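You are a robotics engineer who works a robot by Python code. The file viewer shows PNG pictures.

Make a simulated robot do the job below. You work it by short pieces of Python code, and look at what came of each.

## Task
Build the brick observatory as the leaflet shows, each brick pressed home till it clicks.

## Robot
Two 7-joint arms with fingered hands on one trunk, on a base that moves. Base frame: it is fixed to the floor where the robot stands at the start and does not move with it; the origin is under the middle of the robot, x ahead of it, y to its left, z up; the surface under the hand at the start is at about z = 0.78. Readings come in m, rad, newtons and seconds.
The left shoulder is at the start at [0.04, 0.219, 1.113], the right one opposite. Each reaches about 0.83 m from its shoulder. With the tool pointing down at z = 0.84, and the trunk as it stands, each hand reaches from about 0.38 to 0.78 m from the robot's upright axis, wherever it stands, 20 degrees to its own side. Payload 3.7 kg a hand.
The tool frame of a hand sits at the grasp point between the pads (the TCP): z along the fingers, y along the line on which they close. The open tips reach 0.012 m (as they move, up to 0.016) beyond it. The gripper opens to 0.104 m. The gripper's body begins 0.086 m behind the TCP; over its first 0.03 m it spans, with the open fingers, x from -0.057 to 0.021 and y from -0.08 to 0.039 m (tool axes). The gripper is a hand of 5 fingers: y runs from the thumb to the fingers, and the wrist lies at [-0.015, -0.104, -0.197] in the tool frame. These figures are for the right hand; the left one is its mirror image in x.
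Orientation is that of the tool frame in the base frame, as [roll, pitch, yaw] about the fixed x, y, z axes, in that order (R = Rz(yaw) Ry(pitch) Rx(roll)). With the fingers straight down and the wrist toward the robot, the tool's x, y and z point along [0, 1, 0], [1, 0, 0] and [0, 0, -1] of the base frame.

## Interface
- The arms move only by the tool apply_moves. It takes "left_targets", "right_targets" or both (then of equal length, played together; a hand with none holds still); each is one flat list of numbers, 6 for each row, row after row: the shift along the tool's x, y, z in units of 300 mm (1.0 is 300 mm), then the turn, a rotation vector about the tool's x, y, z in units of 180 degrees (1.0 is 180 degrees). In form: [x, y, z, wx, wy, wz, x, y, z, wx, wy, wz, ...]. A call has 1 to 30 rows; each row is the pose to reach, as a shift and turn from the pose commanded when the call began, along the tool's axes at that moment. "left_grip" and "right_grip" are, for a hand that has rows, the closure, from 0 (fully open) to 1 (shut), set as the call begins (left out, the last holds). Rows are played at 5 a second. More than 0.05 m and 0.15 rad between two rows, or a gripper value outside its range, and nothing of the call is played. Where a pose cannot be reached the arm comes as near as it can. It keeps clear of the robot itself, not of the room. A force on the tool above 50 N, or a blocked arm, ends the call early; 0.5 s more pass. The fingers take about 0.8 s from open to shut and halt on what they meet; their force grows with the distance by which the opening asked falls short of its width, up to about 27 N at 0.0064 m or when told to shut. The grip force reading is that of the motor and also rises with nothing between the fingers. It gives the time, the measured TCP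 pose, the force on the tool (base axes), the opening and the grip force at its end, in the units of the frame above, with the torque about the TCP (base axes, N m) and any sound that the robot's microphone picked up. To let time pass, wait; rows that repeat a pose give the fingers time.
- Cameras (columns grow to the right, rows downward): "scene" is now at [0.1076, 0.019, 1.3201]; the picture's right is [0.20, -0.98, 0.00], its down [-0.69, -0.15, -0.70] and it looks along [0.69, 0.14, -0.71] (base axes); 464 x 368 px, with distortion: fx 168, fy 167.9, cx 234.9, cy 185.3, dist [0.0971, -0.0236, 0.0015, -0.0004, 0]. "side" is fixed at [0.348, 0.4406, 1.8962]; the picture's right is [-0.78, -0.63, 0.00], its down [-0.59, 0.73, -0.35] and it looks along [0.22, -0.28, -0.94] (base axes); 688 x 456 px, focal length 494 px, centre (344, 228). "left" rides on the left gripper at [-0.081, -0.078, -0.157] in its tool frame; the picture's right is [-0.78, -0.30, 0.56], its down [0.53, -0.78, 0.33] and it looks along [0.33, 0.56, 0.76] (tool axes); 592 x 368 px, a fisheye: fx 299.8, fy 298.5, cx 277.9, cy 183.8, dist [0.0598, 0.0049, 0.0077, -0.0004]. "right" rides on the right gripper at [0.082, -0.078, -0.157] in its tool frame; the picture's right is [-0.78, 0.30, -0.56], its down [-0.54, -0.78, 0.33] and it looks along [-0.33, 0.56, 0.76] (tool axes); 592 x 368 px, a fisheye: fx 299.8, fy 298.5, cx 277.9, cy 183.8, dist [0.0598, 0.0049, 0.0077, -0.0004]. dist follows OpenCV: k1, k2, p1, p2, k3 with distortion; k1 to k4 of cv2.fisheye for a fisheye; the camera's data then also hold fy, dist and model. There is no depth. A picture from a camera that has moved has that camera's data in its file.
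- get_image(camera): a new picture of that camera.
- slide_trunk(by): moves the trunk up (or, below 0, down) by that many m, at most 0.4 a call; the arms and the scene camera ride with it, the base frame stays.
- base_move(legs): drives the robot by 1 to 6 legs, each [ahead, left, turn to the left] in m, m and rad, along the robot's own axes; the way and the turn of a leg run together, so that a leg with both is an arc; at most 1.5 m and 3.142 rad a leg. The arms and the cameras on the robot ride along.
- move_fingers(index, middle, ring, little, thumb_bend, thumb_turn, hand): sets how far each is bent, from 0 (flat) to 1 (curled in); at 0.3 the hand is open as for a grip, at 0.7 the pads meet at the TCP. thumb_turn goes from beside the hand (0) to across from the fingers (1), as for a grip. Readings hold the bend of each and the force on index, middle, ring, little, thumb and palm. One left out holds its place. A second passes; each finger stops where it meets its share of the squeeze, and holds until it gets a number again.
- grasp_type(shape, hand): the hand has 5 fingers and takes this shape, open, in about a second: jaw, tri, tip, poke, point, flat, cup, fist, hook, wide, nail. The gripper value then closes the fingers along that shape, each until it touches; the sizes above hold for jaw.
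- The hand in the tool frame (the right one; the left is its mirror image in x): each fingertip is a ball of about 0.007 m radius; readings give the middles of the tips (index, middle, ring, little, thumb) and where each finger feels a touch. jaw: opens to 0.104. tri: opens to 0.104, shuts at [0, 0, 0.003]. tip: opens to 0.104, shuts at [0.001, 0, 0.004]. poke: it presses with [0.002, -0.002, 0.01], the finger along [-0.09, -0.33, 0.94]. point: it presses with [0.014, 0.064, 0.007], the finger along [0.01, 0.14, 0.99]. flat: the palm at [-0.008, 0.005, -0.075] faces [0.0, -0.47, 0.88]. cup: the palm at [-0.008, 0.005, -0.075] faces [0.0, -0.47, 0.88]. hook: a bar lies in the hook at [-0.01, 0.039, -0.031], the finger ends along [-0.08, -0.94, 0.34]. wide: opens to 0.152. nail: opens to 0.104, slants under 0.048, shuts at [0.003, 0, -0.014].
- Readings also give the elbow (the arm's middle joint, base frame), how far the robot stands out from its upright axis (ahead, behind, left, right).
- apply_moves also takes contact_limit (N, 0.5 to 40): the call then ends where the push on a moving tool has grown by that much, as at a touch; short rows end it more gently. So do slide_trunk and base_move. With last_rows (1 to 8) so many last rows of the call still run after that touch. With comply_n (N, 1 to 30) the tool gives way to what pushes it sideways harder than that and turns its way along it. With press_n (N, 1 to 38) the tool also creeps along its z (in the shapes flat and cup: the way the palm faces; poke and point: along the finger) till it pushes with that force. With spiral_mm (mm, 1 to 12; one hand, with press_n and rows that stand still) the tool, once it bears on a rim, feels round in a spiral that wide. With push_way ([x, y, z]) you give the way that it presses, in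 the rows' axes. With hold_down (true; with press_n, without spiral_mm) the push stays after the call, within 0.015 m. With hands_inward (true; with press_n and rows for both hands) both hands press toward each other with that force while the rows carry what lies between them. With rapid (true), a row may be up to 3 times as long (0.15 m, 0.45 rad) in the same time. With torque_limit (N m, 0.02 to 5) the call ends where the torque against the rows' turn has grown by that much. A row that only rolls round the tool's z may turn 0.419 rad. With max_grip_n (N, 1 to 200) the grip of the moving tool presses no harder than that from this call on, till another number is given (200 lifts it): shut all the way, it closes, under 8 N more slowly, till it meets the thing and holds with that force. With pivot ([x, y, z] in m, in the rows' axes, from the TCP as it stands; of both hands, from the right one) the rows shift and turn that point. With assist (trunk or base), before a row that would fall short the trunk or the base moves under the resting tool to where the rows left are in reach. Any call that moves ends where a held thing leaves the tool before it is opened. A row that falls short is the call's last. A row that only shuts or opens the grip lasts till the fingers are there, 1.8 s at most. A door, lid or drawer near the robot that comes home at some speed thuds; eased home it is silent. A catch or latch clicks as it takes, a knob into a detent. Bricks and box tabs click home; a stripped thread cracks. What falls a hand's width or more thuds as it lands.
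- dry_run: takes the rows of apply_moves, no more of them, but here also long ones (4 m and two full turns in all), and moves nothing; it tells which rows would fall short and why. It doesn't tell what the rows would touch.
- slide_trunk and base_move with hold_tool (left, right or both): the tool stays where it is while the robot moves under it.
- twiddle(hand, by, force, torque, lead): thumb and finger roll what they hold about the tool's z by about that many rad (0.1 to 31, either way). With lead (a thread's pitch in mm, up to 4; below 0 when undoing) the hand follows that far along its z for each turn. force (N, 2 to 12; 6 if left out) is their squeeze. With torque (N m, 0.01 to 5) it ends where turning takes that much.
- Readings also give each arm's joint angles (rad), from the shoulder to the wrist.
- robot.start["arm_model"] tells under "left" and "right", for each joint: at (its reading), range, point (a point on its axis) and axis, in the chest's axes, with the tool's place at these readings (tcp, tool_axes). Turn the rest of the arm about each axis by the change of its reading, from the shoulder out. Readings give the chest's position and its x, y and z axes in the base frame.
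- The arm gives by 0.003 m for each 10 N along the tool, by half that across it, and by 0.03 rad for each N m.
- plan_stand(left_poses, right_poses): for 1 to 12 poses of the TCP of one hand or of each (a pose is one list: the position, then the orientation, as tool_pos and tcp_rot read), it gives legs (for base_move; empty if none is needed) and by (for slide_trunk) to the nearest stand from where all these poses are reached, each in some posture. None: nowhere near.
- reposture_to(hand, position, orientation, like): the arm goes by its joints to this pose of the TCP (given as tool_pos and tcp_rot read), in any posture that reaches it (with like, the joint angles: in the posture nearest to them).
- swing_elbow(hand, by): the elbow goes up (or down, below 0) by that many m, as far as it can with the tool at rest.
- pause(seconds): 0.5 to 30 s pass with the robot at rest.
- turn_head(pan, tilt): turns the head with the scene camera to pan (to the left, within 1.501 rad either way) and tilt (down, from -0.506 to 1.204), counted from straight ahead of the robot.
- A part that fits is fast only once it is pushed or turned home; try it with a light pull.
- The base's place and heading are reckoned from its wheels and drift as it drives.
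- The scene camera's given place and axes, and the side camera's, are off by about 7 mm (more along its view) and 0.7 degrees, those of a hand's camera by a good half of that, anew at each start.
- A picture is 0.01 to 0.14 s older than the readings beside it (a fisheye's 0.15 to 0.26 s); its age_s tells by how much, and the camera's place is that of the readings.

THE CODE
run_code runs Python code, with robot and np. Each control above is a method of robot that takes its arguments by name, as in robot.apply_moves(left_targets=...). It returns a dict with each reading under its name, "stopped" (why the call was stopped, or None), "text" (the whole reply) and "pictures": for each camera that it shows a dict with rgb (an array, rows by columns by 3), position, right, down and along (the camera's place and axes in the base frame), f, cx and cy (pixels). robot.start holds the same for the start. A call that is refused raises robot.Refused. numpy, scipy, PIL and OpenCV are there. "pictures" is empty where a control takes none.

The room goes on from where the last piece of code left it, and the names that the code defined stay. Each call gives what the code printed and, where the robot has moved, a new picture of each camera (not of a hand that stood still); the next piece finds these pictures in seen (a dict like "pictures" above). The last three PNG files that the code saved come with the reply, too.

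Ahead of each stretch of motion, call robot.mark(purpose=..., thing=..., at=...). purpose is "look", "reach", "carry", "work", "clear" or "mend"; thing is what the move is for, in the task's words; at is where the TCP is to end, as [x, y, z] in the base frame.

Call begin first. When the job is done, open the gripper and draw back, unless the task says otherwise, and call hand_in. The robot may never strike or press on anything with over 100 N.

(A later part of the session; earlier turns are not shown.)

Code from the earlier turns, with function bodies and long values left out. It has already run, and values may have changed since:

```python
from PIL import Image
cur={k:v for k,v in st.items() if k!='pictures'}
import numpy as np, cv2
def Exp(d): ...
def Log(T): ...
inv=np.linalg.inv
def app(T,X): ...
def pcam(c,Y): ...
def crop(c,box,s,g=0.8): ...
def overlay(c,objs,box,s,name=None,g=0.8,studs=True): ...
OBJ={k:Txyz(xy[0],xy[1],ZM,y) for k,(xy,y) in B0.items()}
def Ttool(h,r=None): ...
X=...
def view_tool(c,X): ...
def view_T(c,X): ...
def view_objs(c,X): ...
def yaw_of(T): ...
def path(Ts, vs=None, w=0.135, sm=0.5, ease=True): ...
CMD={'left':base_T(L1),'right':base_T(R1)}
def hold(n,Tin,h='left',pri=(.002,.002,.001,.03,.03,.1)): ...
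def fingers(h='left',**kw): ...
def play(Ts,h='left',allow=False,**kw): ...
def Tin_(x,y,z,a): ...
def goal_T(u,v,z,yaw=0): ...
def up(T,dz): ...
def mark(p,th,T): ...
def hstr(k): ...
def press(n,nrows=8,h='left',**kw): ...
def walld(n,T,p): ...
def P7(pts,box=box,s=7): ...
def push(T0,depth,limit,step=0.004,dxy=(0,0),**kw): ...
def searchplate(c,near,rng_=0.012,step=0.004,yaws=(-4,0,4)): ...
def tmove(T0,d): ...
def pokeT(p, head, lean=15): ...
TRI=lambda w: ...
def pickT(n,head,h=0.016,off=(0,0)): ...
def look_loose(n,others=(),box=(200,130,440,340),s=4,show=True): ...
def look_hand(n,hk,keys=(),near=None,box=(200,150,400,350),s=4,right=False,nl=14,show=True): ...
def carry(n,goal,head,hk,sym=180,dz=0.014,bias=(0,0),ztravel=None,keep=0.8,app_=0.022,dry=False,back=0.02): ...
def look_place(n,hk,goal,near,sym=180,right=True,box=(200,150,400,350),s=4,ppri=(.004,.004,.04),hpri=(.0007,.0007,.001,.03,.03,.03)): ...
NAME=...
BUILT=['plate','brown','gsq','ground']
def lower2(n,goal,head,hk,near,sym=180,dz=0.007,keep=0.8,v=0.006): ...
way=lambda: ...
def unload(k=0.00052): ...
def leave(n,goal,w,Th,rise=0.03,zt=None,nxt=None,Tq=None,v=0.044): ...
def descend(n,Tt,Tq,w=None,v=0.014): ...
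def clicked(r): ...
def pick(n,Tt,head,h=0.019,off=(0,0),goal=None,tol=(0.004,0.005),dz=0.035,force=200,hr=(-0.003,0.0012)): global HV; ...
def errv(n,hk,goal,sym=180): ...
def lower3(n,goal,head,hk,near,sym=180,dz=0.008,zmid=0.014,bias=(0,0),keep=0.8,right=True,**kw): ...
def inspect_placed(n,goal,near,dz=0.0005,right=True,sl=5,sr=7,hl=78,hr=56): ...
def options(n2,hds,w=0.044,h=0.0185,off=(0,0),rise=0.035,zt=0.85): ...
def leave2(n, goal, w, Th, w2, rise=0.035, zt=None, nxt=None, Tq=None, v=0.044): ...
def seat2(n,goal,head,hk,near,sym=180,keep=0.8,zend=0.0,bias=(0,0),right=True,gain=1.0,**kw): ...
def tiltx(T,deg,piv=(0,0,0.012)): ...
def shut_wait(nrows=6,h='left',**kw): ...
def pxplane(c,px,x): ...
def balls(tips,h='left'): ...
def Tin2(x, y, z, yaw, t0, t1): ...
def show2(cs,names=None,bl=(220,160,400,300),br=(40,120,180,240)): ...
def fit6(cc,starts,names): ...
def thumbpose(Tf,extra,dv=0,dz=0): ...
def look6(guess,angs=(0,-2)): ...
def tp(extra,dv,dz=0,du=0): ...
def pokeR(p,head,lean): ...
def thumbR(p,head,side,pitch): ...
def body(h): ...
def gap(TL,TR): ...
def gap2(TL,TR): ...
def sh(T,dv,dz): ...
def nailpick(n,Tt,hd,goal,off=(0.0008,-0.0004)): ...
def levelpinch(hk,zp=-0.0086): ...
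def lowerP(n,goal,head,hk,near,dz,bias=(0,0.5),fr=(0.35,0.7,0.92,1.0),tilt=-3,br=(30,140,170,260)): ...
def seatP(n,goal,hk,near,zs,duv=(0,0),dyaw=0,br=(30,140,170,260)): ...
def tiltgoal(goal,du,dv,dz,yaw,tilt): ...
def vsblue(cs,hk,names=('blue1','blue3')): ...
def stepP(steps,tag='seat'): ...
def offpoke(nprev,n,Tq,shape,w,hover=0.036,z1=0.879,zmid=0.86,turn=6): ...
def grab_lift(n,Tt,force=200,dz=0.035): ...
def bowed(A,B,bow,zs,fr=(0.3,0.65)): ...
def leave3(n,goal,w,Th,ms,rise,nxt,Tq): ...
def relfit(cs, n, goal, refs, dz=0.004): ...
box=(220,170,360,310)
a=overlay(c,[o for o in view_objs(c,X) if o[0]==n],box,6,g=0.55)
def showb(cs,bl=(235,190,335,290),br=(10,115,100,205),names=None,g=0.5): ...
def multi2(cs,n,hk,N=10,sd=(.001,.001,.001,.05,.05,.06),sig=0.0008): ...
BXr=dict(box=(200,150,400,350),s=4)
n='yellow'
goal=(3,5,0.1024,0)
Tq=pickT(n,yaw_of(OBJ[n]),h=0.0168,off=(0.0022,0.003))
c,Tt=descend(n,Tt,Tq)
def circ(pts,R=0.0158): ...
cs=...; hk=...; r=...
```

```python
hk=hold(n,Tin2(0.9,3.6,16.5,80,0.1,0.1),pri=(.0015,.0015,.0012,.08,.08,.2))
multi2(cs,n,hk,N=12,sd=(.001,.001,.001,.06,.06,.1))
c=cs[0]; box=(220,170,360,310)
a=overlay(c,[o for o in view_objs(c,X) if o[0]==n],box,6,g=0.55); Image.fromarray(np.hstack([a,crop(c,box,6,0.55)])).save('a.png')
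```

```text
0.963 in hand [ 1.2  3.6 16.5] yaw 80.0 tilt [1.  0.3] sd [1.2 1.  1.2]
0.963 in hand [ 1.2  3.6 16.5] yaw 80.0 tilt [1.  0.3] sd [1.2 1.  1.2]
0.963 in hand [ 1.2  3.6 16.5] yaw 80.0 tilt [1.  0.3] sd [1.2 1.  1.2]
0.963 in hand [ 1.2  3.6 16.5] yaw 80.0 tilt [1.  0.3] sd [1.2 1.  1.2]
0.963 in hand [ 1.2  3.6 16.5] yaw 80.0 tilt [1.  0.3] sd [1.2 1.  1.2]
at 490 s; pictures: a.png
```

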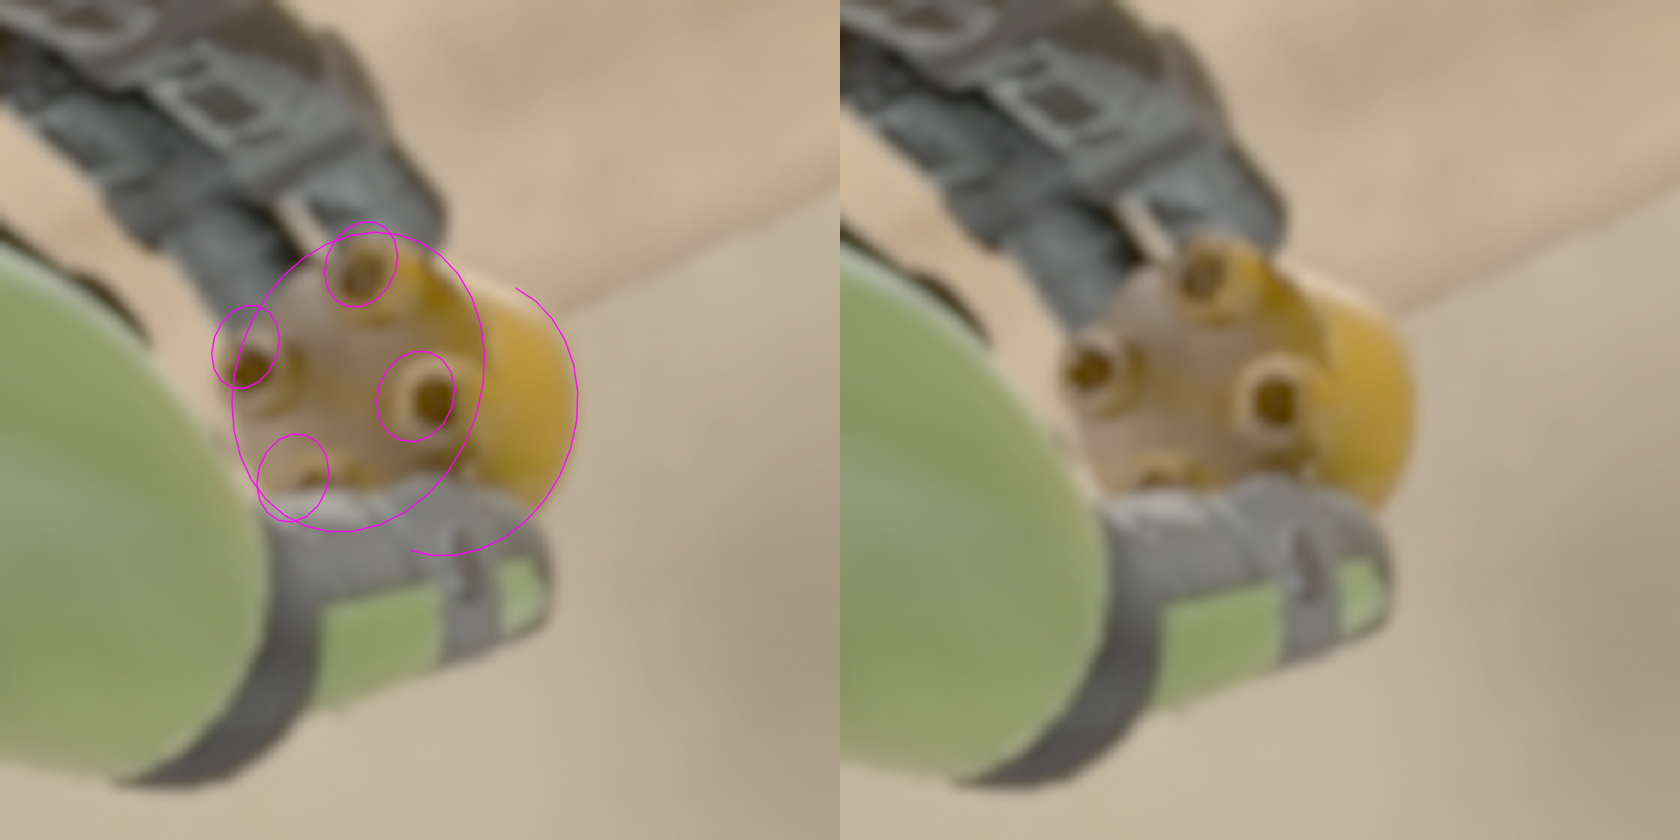

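```python
HV=[]; hk=hold(n,Tin2(0.9,3.6,16.5,80,0.1,0.1),pri=(.0015,.0015,.0012,.08,.08,.2))
cs=look_hand(n,hk,near=[n],show=False)
multi2(cs,n,hk,N=12,sd=(.001,.001,.001,.06,.06,.1))
c=cs[0]; box=(220,170,360,310)
a=overlay(c,[o for o in view_objs(c,X) if o[0]==n],box,6,g=0.55); Image.fromarray(np.hstack([a,crop(c,box,6,0.55)])).save('a.png')
```

```text
in hand [ 1.4  4.3 16. ] yaw 79.7 tilt [ 1.5 -1.9] sd [0.4 0.5 0.7] chi {'yellow': 0.4}
0.572 in hand [-5.2 11.2 17. ] yaw 42.0 tilt [-12.3  53.1] sd [0.8 0.5 0.7]
0.839 in hand [-9.9  3.2 13. ] yaw 97.4 tilt [-51.  -17.6] sd [0.8 0.5 0.7]
0.886 in hand [-7.7  4.7 12.1] yaw 85.7 tilt [-52.3  -2.9] sd [0.8 0.5 0.7]
0.886 in hand [-7.8  4.7 12. ] yaw 86.6 tilt [-51.6  -4.4] sd [0.8 0.5 0.7]
0.927 in hand [-6.9  5.3 11.5] yaw 75.7 tilt [-49.    8.8] sd [0.8 0.5 0.7]
at 490 s; pictures: a.png
```

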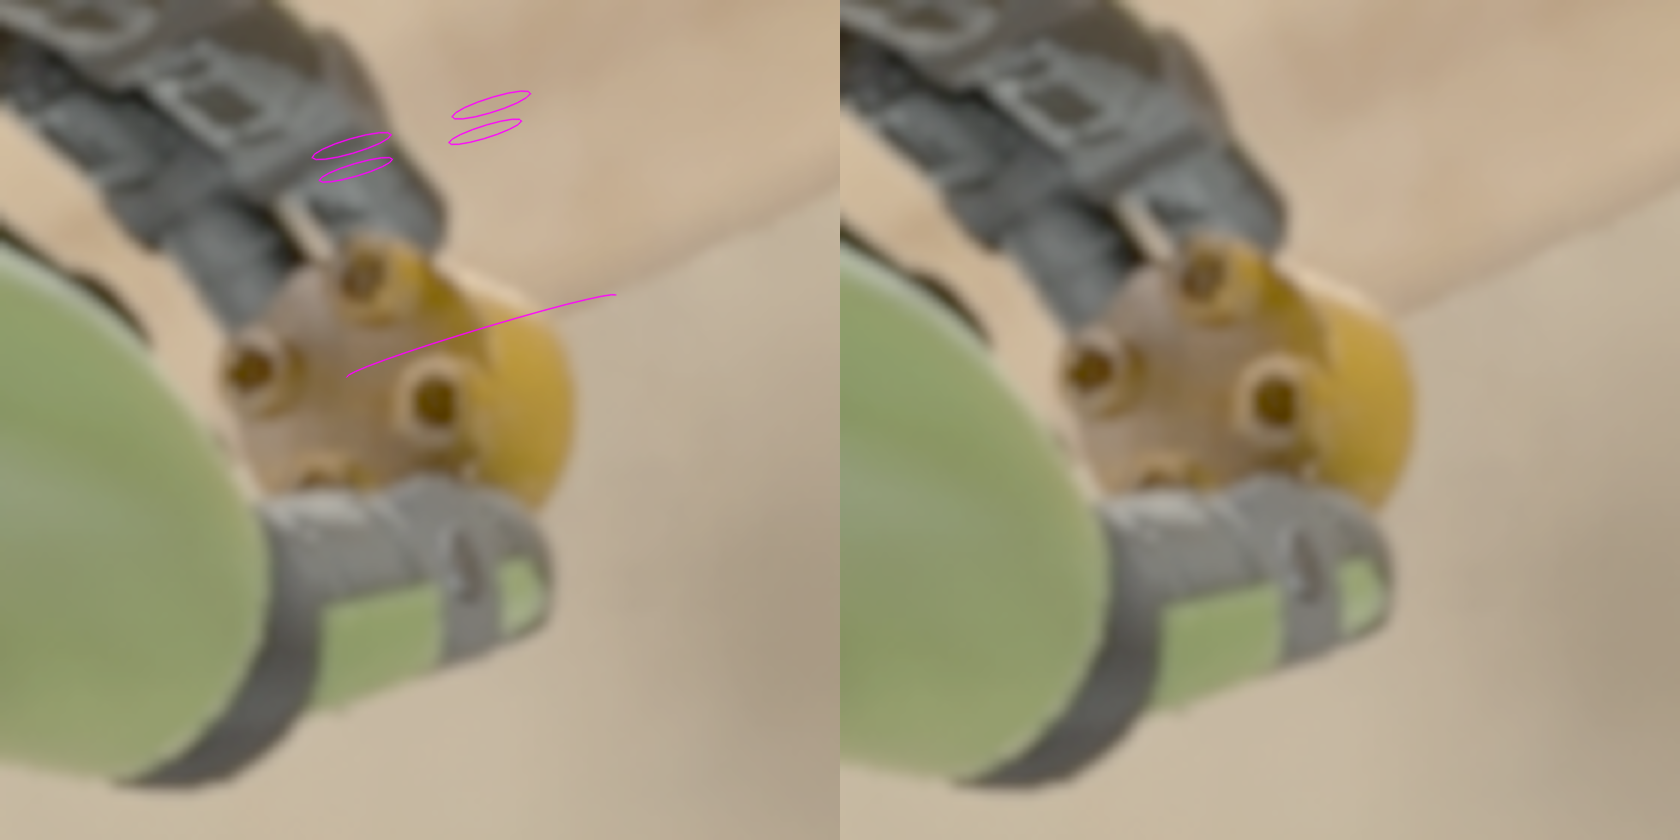

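```python
from scipy.optimize import least_squares
from scipy.ndimage import map_coordinates, gaussian_filter
STUDS=np.array([[sx*0.008,sy*0.008,0.0192+0.0045] for sx in(-1,1) for sy in(-1,1)])
def blob(c,p,rad=3.2):
    g=gaussian_filter(c['rgb'].astype(float)@[0.5,0.4,0.1],0.6); p=np.array(p,float)
    for _ in range(8):
        yy,xx=np.mgrid[-rad:rad+.01:.25,-rad:rad+.01:.25]; m=xx**2+yy**2<=rad**2
        v=map_coordinates(g,[p[1]+yy[m],p[0]+xx[m]],order=3); w=np.maximum(v.min()+0.45*(np.percentile(v,85)-v.min())-v,0)
        p=p+np.array([w@xx[m],w@yy[m]])/w.sum()
    return p
def Tc_obj(c,Tin,cl): return inv(view_T(c,X))@view_tool(cl,X)@Tin
def rimd(c,T,pts,z=0.0,R=0.01575):
    a=np.linspace(0,2*np.pi,721); P=np.array([pcam(c,q) for q in app(T,np.c_[R*np.cos(a),R*np.sin(a),a*0+z])]); ctr=P.mean(0); out=[]
    for p in pts:
        d=np.linalg.norm(P-p,axis=1); i=d.argmin(); t=P[(i+1)%720]-P[i-1 if i else 719]; nn=np.array([t[1],-t[0]])/np.linalg.norm(t); nn*=np.sign(nn@(P[i]-ctr)); out.append(nn@(p-P[i]))
    return np.array(out)
def ptfit(cs,n,hk,holes,rims,T0,pri=(.002,.002,.0012,.08,.08,.2),sh=0.4,sr=0.6,st=0.0008):
    tp_=[t for t in cur['left_touch'][:5] if t is not None]
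    def res(x):
        Tin=T0@Exp(x); out=[x/pri,np.array([walld(n,Tin,p) for p in tp_])/st]
        for c,hs,rs in zip(cs,holes,rims):
            T=Tc_obj(c,Tin,cs[0]); U=np.array([pcam(c,q) for q in app(T,STUDS)])
            for p in hs: out.append((U[np.linalg.norm(U-p,axis=1).argmin()]-p)/sh)
            if len(rs): out.append(rimd(c,T,rs)/sr)
        return np.concatenate(out)
    s=least_squares(res,np.zeros(6),x_scale=[.001]*3+[.05]*3,diff_step=None); Tin=T0@Exp(s.x); X[hk][:]=Log(Tin)
    sd=np.sqrt(np.diag(inv(s.jac.T@s.jac))); print(hstr(hk),'sd',(sd[:3]*1e3).round(2),np.degrees(sd[3:]).round(1),'res',s.fun[6:].round(1)); return Tin
px=lambda pts,box,s:[np.array([box[0]+(x+0.5)/s-0.5,box[1]+(y+0.5)/s-0.5]) for x,y in pts]
c=cs[0]; box=(220,170,360,310)
H=[blob(c,p) for p in px([(362,277),(251,369),(436,402)],box,6)]; print(H)
Rm=px([(577,400),(563,338),(566,468),(543,505),(530,305)],box,6)
Tin=ptfit(cs,n,hk,[H],[Rm],Tin2(1.4,3.9,16.3,80,0.1,0.1))
a=overlay(c,[o for o in view_objs(c,X) if o[0]==n],box,6,g=0.55); Image.fromarray(np.hstack([a,crop(c,box,6,0.55)])).save('a.png')
```

```text
[array([278.7551, 216.4219]), array([261.6769, 231.2571]), array([292.4637, 237.6204])]
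in hand [ 1.8  5.  16.9] yaw 82.1 tilt [-0.6 -5.9] sd [0.8 0.5 0.7] sd [0.46 0.35 0.71] [0.8 1.  0.8] res [ 0.  -0.1  0.3  2.1 -0.3 -1.9  1.1 -0.8 -0.4 -0.4  0.4 -0.1 -0.3 -1. ]
at 490 s; pictures: a.png
```

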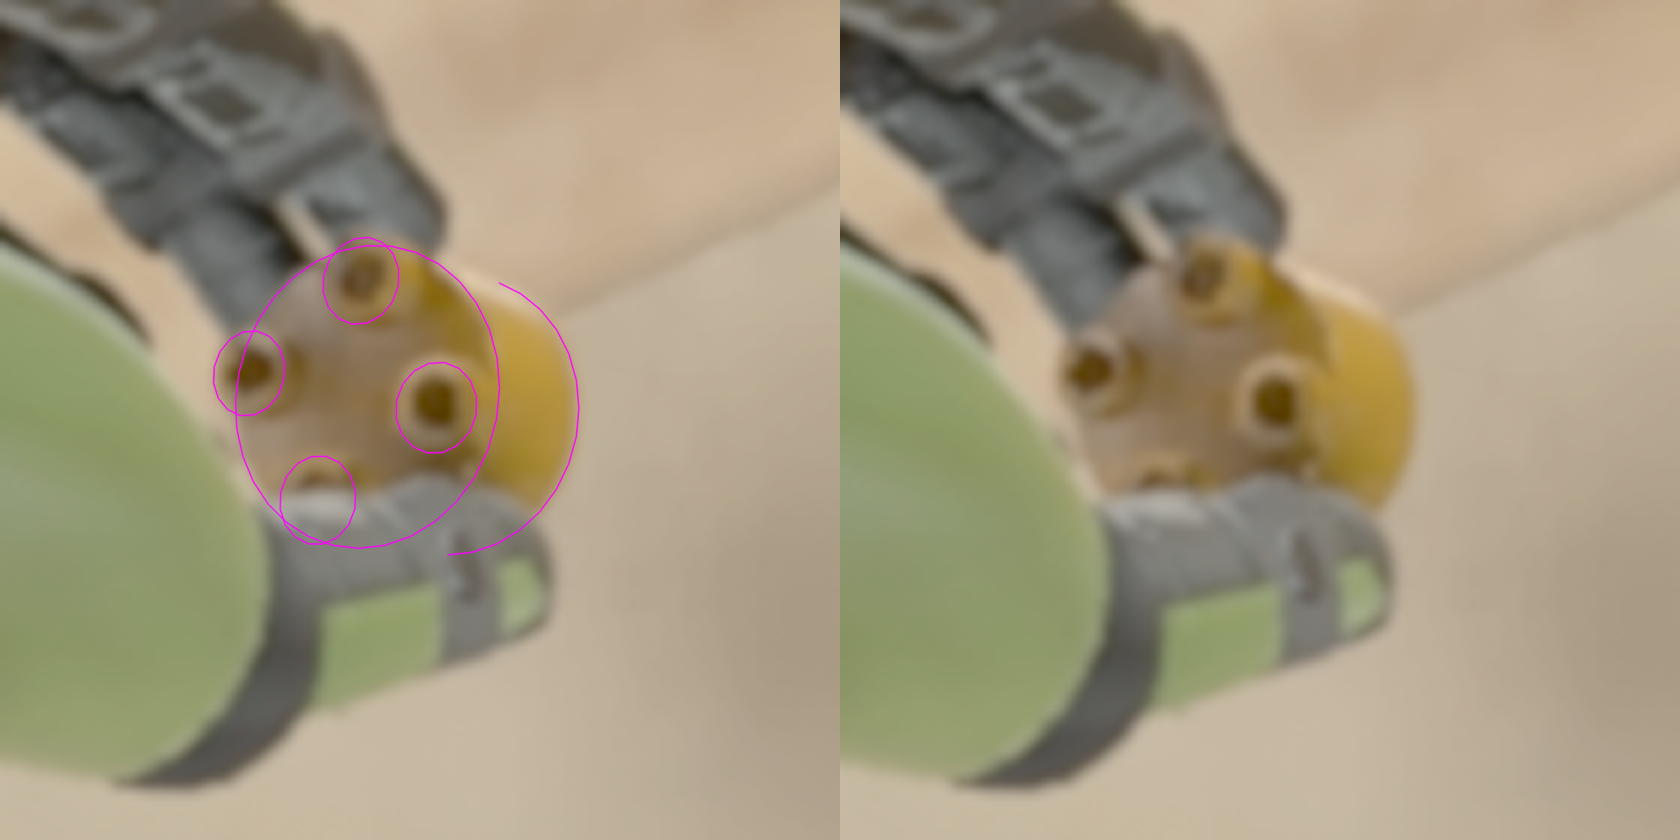

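```python
near=BUILT+[n]; head=-20
r=carry(n,goal,head,hk,sym=90,dz=0.016,keep=0.8,app_=0.016); print(r.get('left_touch'),r['left_fingertips'])
hk,cs=look_place(n,hk,goal,near,sym=90,hpri=(.001,.001,.001,.04,.04,.04),box=(200,150,400,350))
showb(cs,br=(0,95,90,185),names=(n,'black'))
```

```text
13 every row is in reach
t 492.5 stop None p [ 0.4191 -0.1919  0.9266] head -20.7 tilt 4.9 F [0.5, -0.1, -0.7] M [-0.01, 0.03, 0.04] w 0.0243 gf 18.1 ff [10.0, 8.8, 0.1, 0.0, 17.2, 0.1]
   > left_touch: [[-0.0053, 0.0185, 0.0051], [0.0087, 0.0186, 0.004], -, -, [-0.001, -0.0118, 0.0052]]
   > left joints allow a turn about the tool's z of: [3.84, -1.571]
[[-0.0053, 0.0185, 0.0051], [0.0087, 0.0186, 0.004], None, None, [-0.001, -0.0118, 0.0052]] [[-0.006, 0.0226, 0.0054], [0.0114, 0.0219, 0.004], [0.0271, 0.008, 0.0001], [0.0362, -0.0069, -0.0622], [-0.0004, -0.0165, 0.0052]]
in hand [ 1.4  4.8 16.9] yaw 81.1 tilt [ 0.9 -4.9] sd [0.3 0.3 0.4] [ 0.4031 -0.2053 -1.7525] | du -1.2 dv 0.7 dz 19.8 mm, yaw -1.3, tilt (-1.3 0.2) chi {'w6F': 0.8, 'greyM': 0.5, 'red1': 0.6, 'red2': 0.9, 'gsq': 0.3, 'w4N': 0.3, 'w6N': 0.7, 'blue1': 0.5, 'blue2': 0.4, 'blue3': 0.6, 'w4F': 0.8, 'black': 0.7, 'yellow': 0.6, 'ground': 0.6, 'greyR': 0.5, 'plate': 0.7}
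at 492 s; pictures: scene, left, side, a.png
```

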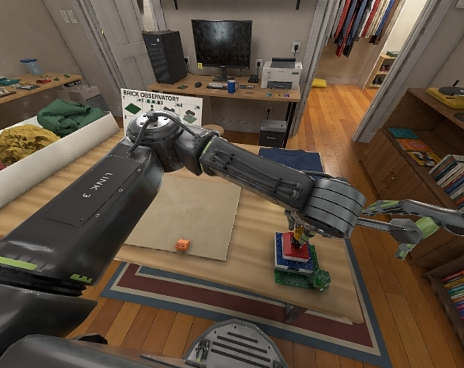

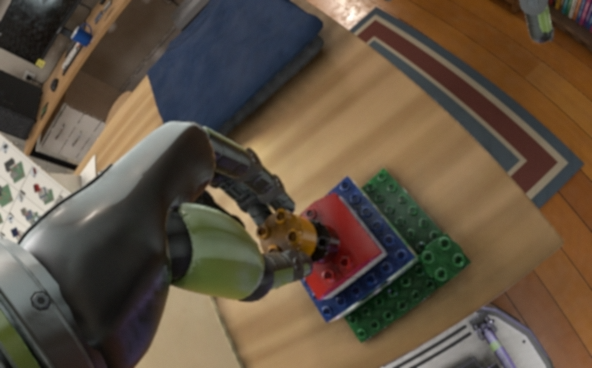

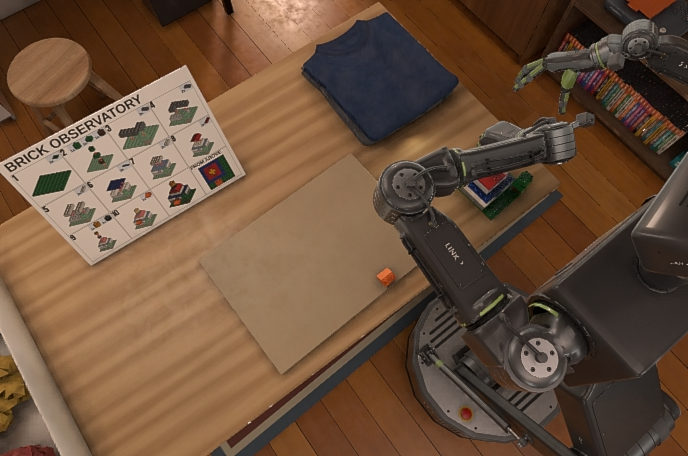

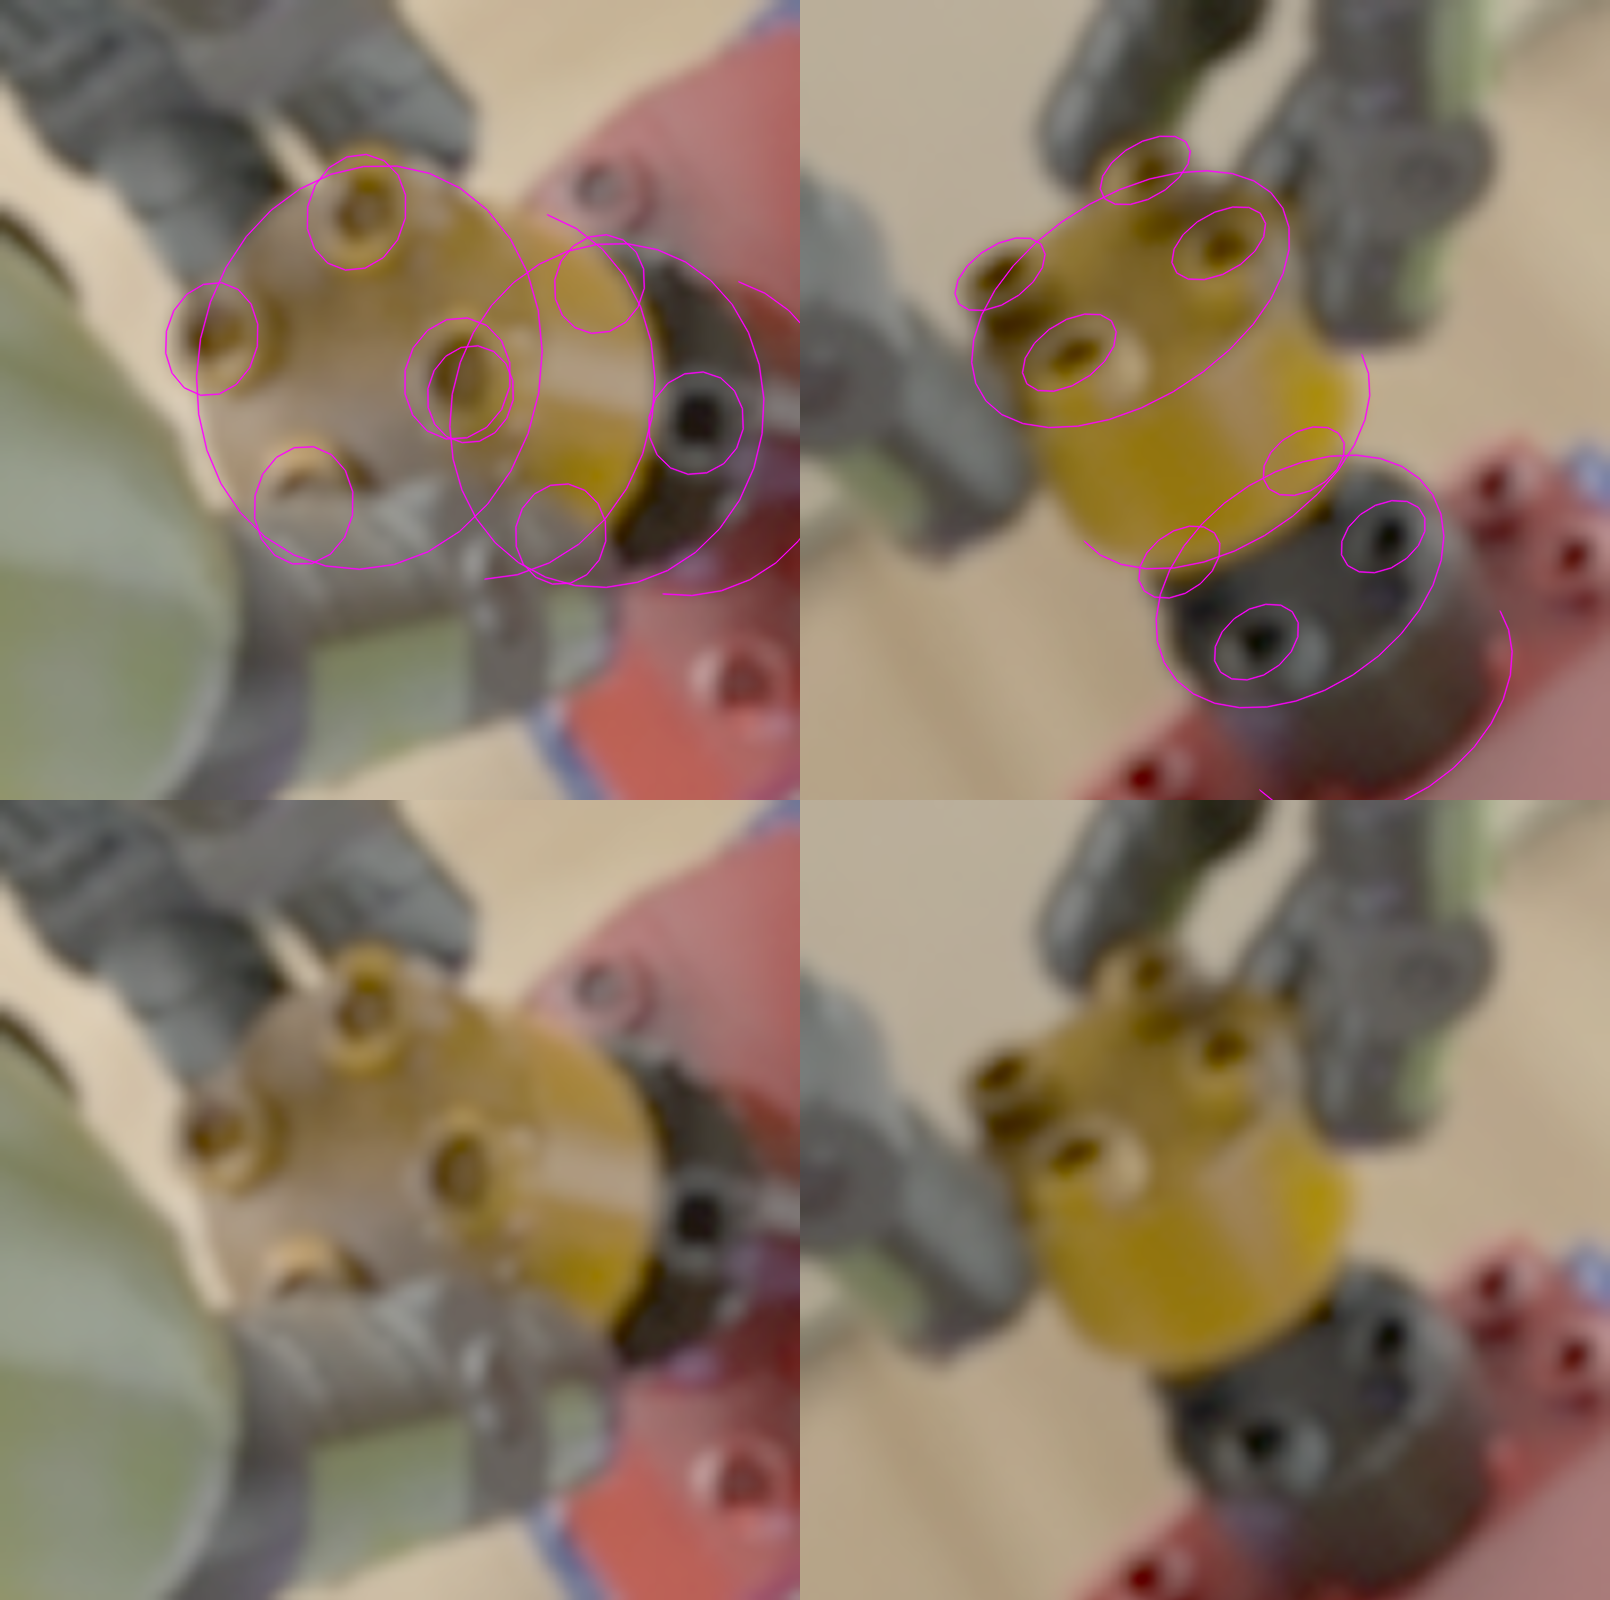

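```python
hk,cs=lower3(n,goal,head,hk,near,sym=90,dz=0.008,zmid=0.014,bias=(-0.3,0.4),keep=0.9,**BXr)
print(errv(n,hk,goal,90)); showb(cs,br=(0,105,90,195),names=(n,'black')); print(cur['left_touch'],cur['left_finger forces'])
```

```text
t 493.5 stop None p [ 0.4179 -0.1912  0.9136] head -19.1 tilt 4.1 F [-0.2, 0.7, -1.0] M [0.02, 0.01, -0.01] w 0.0243 gf 17.5 ff [10.0, 8.8, 0.0, 0.0, 17.3, 0.1]
   > left_touch: [[-0.0047, 0.0185, 0.0053], [0.0087, 0.0184, 0.0043], -, -, [-0.0007, -0.0117, 0.0048]]
   > left joints allow a turn about the tool's z of: [3.665, -1.396]
in hand [ 1.4  5.  16.9] yaw 81.2 tilt [ 0.9 -4.8] sd [0.3 0.2 0.3] [ 0.4033 -0.2039 -1.7522] | du 0.9 dv -0.3 dz 7.0 mm, yaw 0.1, tilt (-0.3 -0.7) chi {'greyFL': 0.3, 'w6F': 0.7, 'greyM': 0.7, 'red1': 0.8, 'red2': 1.1, 'gsq': 0.2, 'w4N': 0.5, 'w6N': 0.4, 'blue1': 0.5, 'blue2': 0.9, 'blue3': 0.7, 'w4F': 0.8, 'black': 0.5, 'yellow': 0.3, 'ground': 0.7, 'greyR': 0.3, 'plate': 0.7}
(array([ 0.8586, -0.3262,  6.9945]), 0.05472034509932655, array([-0.3227, -0.694 ]))
[[-0.0047, 0.0185, 0.0053], [0.0087, 0.0184, 0.0043], None, None, [-0.0007, -0.0117, 0.0048]] [10.0, 8.8, 0.0, 0.0, 17.3, 0.1]
at 493 s; pictures: scene, left, side, a.png
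```

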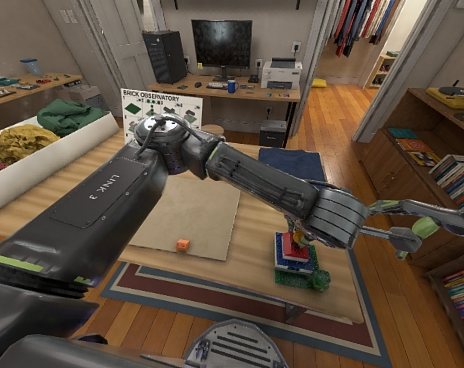

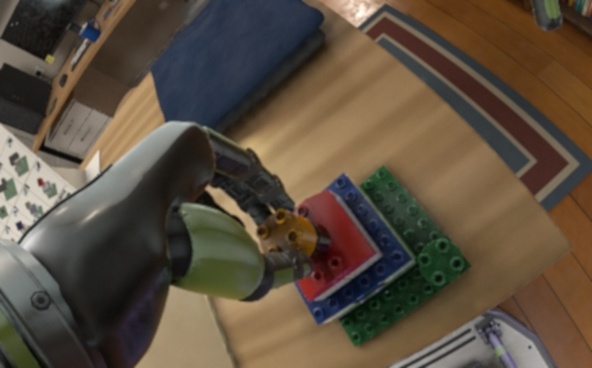

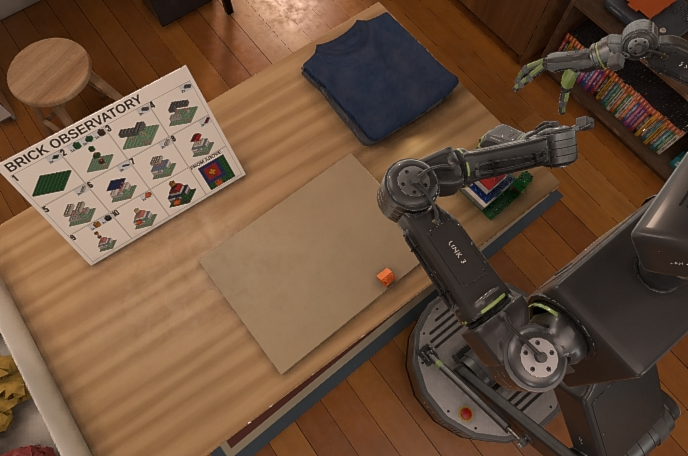

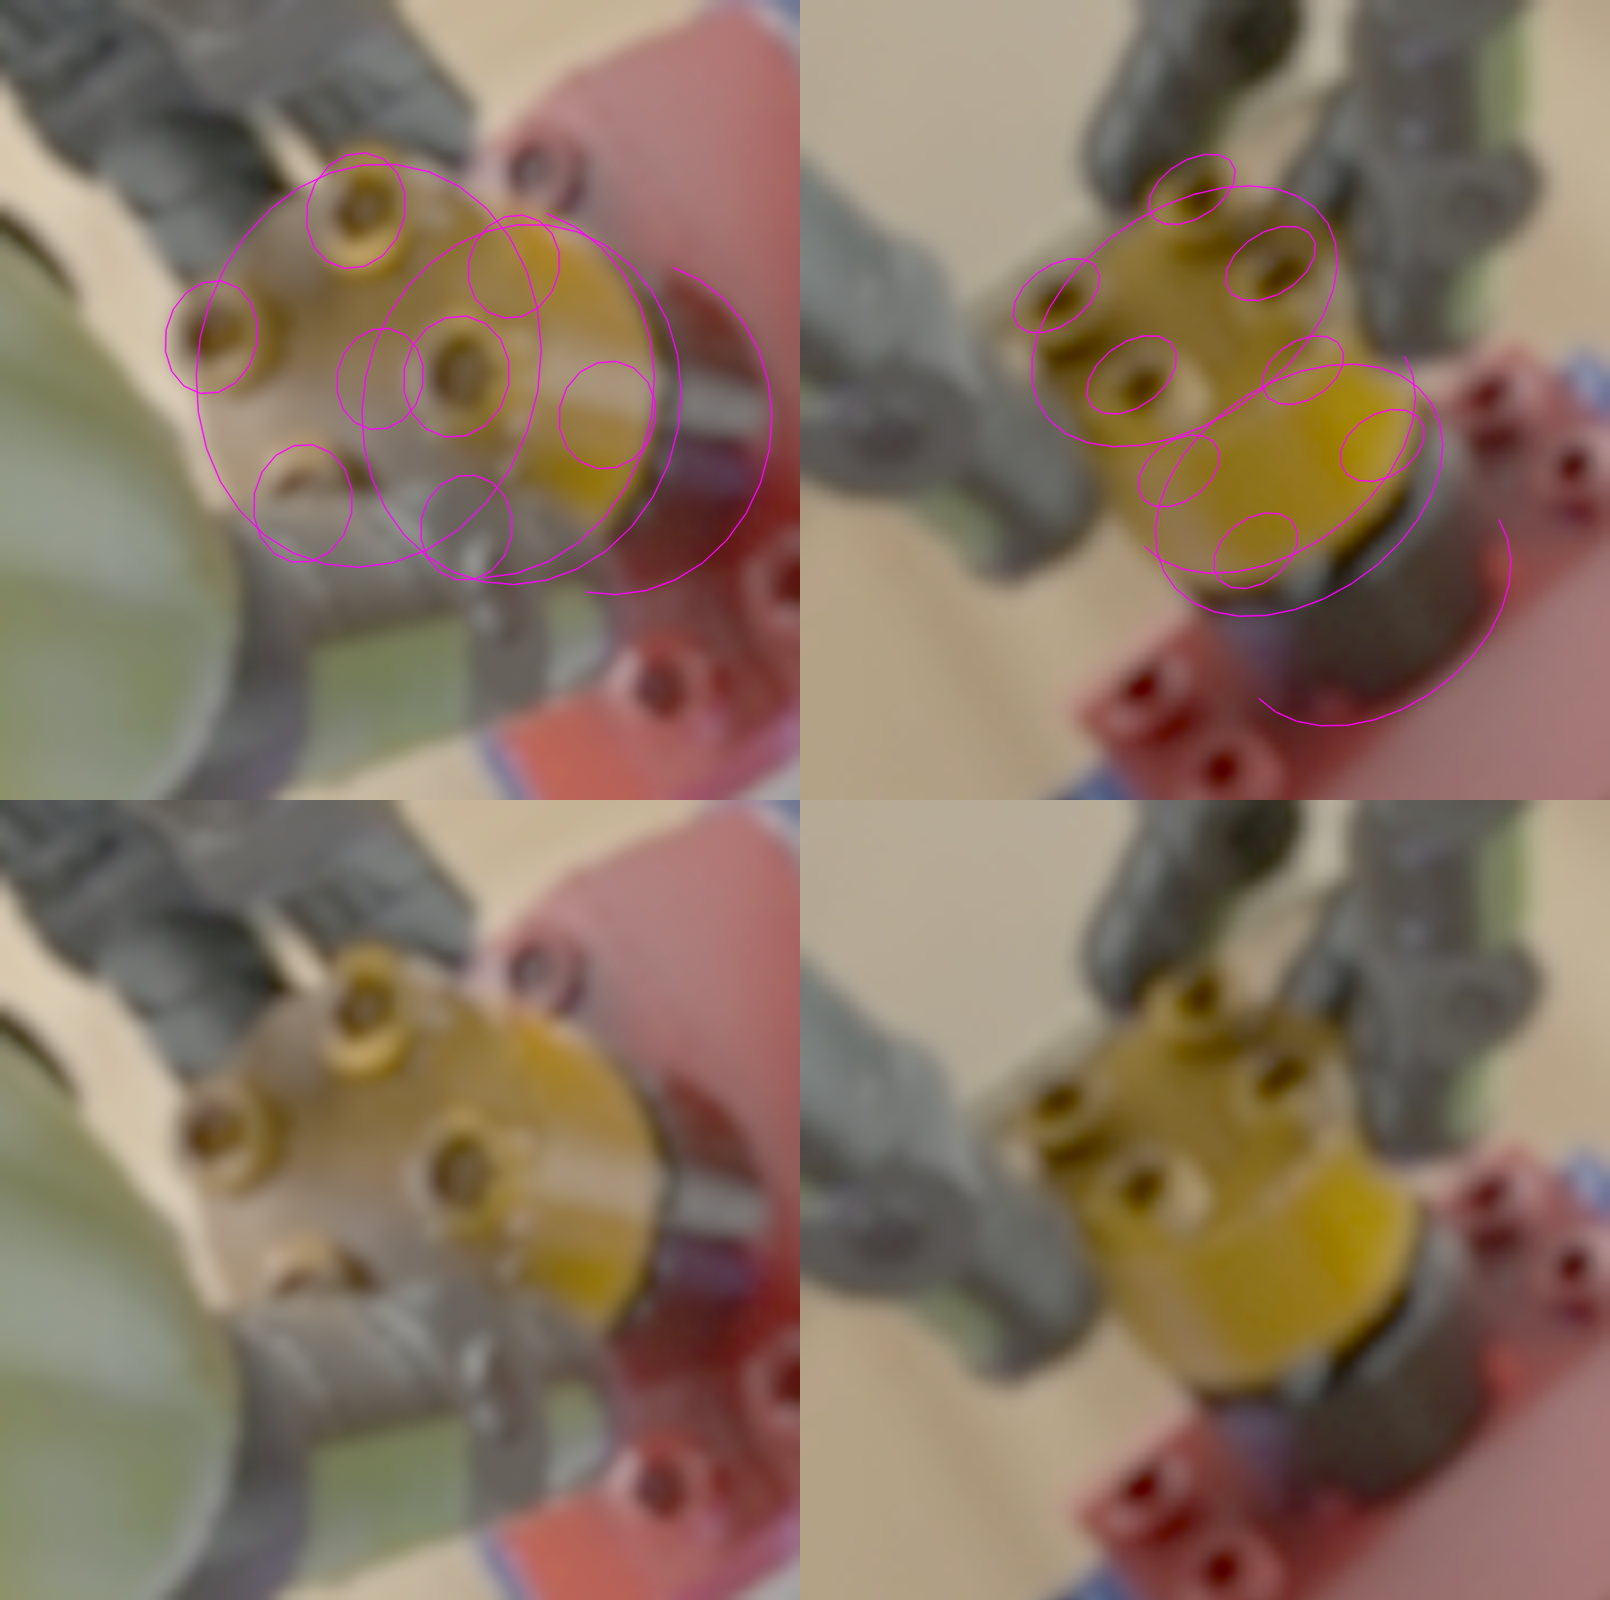

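```python
hk,cs=seat2(n,goal,head,hk,near,sym=90,keep=0.95,zend=0.001,bias=(-0.2,0.3),gain=1.0,**BXr)
print(errv(n,hk,goal,90)); showb(cs,br=(5,105,95,195),names=(n,'black')); print(cur['left_touch'],cur['left_finger forces'])
```

```text
t 494.7 stop None p [ 0.4186 -0.1915  0.9093] head -19.3 tilt 4.7 F [-2.1, 0.5, 4.7] M [0.06, 0.01, -0.02] w 0.0243 gf 18.5 ff [9.8, 8.7, 0.1, 0.0, 19.0, 0.1]
   > left_touch: [[-0.0047, 0.0172, 0.0051], [0.009, 0.0168, 0.0038], -, -, [-0.0014, -0.0121, 0.0043]]
   > left joints allow a turn about the tool's z of: [3.665, -1.396]
in hand [ 1.2  4.7 16.9] yaw 80.9 tilt [ 1.4 -4.9] sd [0.3 0.3 0.5] [ 0.4026 -0.2044 -1.7535] | du 0.1 dv 0.9 dz 2.8 mm, yaw 0.3, tilt (-0.9 -0.1) chi {'greyFL': 0.3, 'w6F': 0.4, 'greyM': 0.7, 'red1': 0.9, 'red2': 0.9, 'gsq': 0.3, 'w4N': 0.5, 'w6N': 0.5, 'blue1': 0.6, 'blue2': 0.9, 'blue3': 0.8, 'w4F': 0.7, 'black': 0.9, 'yellow': 0.4, 'ground': 0.7, 'greyR': 0.4, 'plate': 0.8}
raw dz 2.8
(array([0.1416, 0.9109, 2.8167]), 0.2799784167500263, array([-0.9015, -0.1489]))
[[-0.0047, 0.0172, 0.0051], [0.009, 0.0168, 0.0038], None, None, [-0.0014, -0.0121, 0.0043]] [9.8, 8.7, 0.1, 0.0, 19.0, 0.1]
at 495 s; pictures: scene, left, side, a.png
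```

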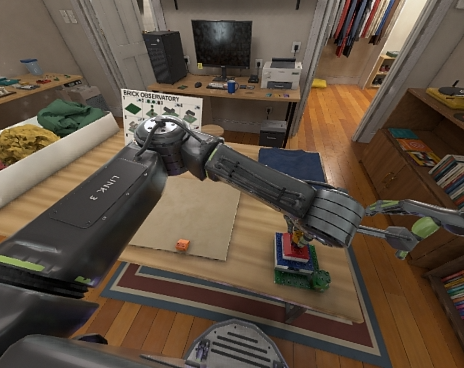

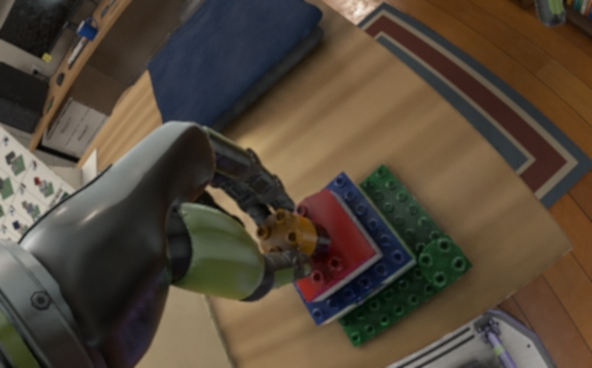

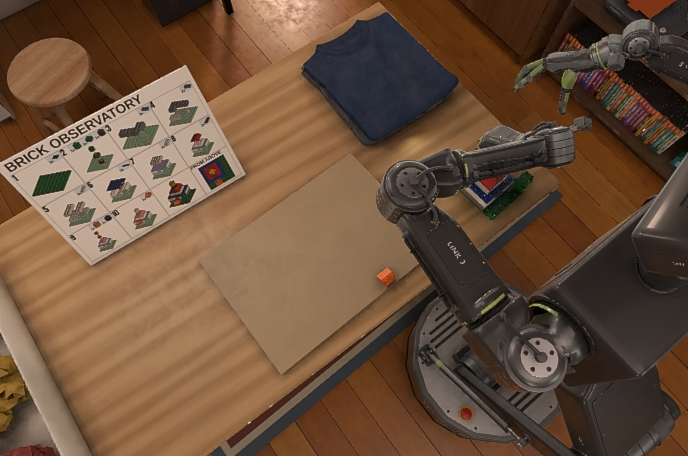

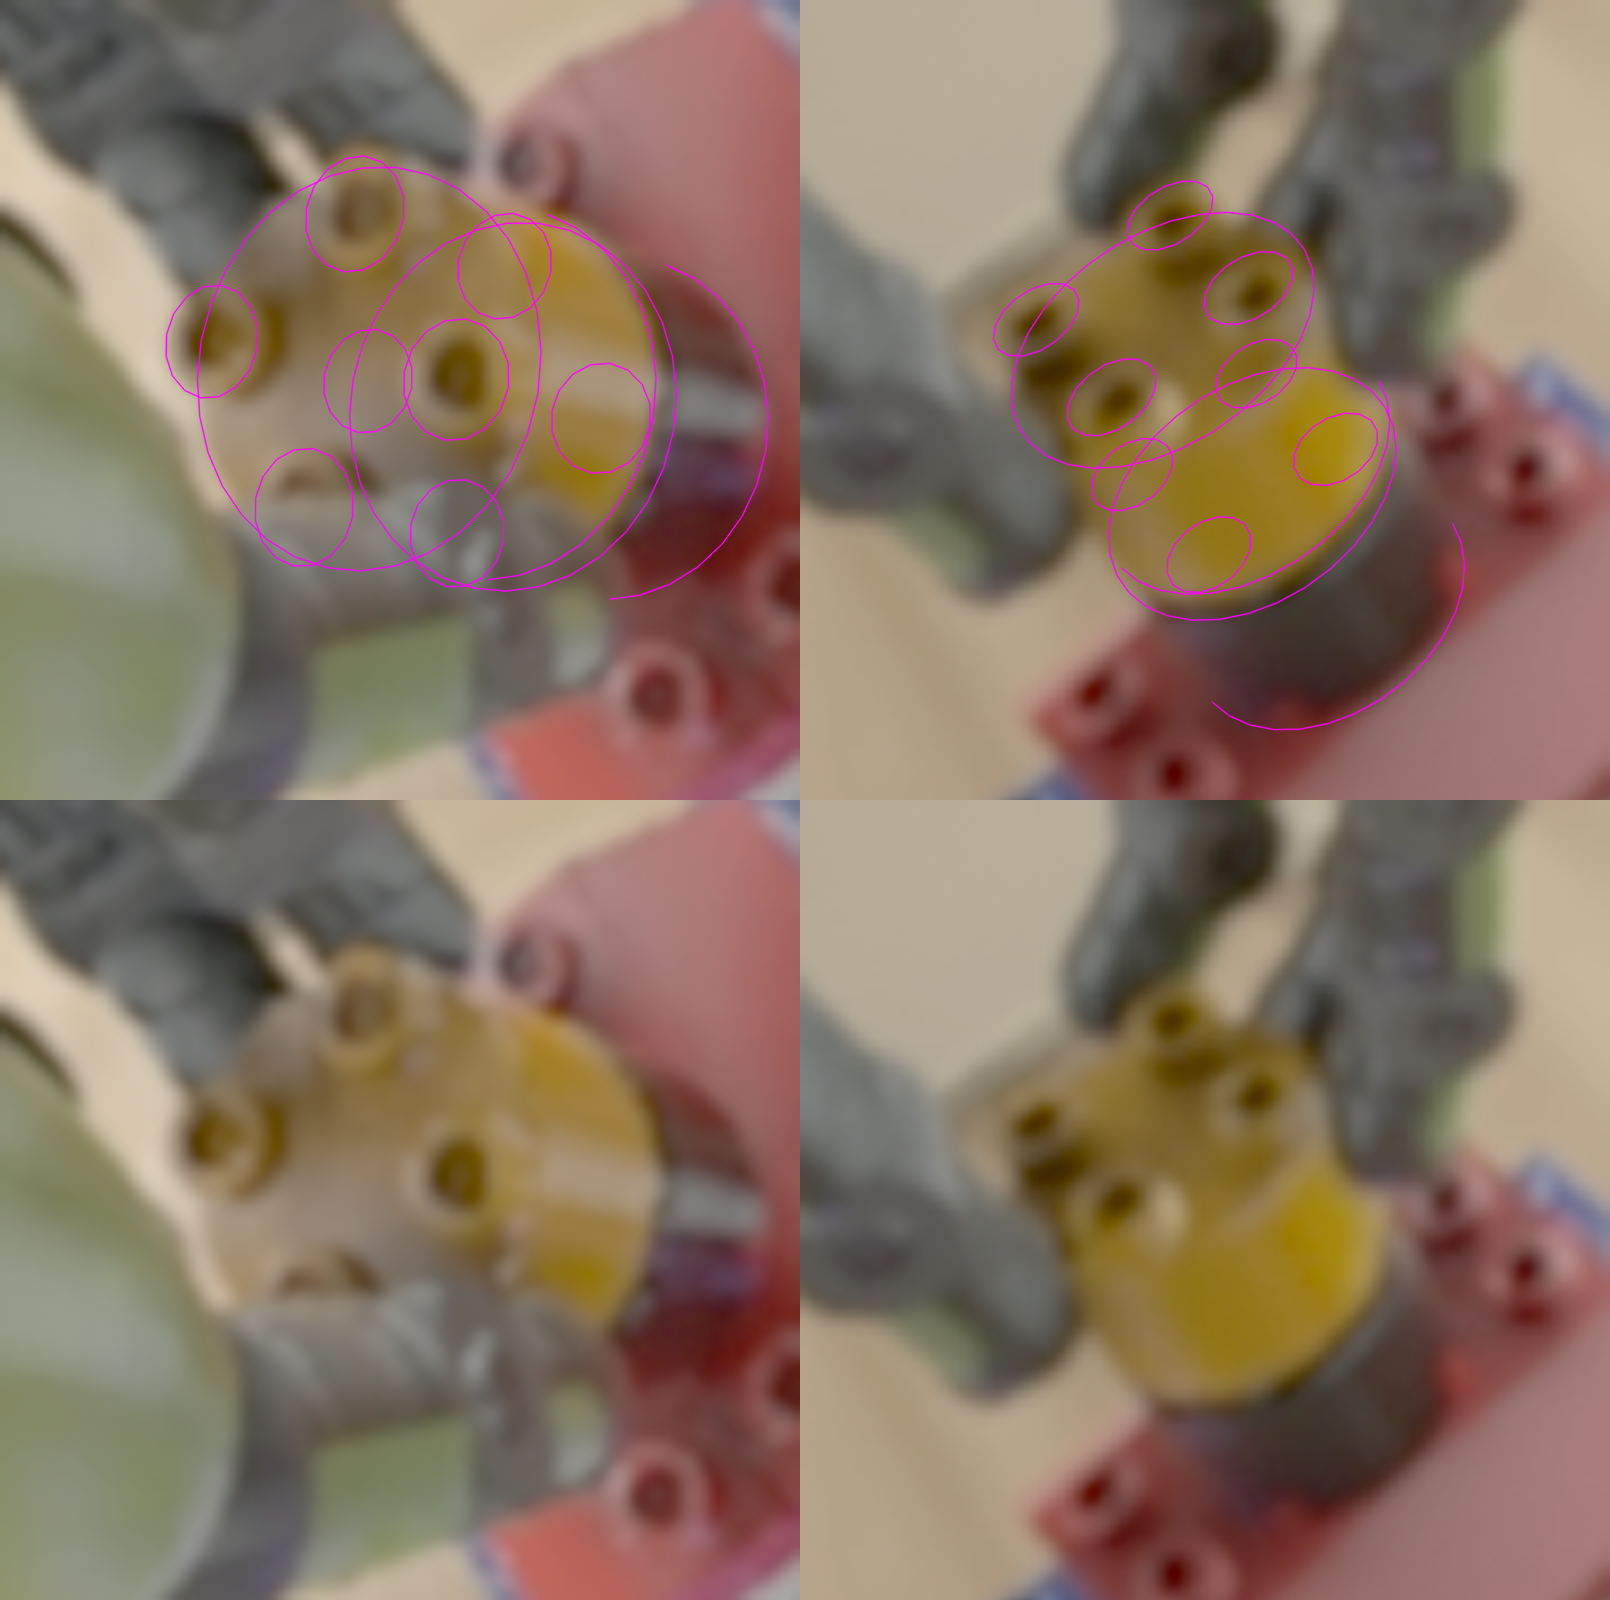

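```python
r=press(22,6); print(r.get('left_touch'),r['left_fingertips'])
cs,kq=inspect_placed(n,goal,near,dz=0.0005)
showb(cs,br=(5,105,95,195),names=(n,'black'))
```

```text
t 496.4 stop None p [ 0.4171 -0.1927  0.8967] head -19.0 tilt 4.5 F [-2.6, 1.2, 12.3] M [0.02, -0.1, 0.05] w 0.023 gf 17.9 ff [8.8, 8.3, 0.0, 0.1, 18.6, 0.0]
   > left_mean force: [-1.65, 1.08, 10.92]
   > left_touch: [[-0.007, 0.0206, 0.0053], [0.0097, 0.0223, 0.0064], -, -, [0.002, -0.0079, 0.0019]]
   > right_mean force: [-0.05, -0.06, 0.19]
   > left joints allow a turn about the tool's z of: [3.665, -1.396]
   > heard: click
[[-0.007, 0.0206, 0.0053], [0.0097, 0.0223, 0.0064], None, None, [0.002, -0.0079, 0.0019]] [[-0.0081, 0.0231, 0.0055], [0.0119, 0.0265, 0.005], [0.0271, 0.008, 0.0001], [0.0362, -0.0069, -0.0622], [0.0022, -0.0133, 0.0027]]
yellow du -0.3 dv 0.4 dz -0.7 mm tilt (1.1 0.5) yaw 3.3 sd [0.7 0.7 0.6 1.4 1.2 1.2] [ 0.4064 -0.2049 -1.7741]
at 496 s; pictures: scene, left, side, b.png, a.png
```

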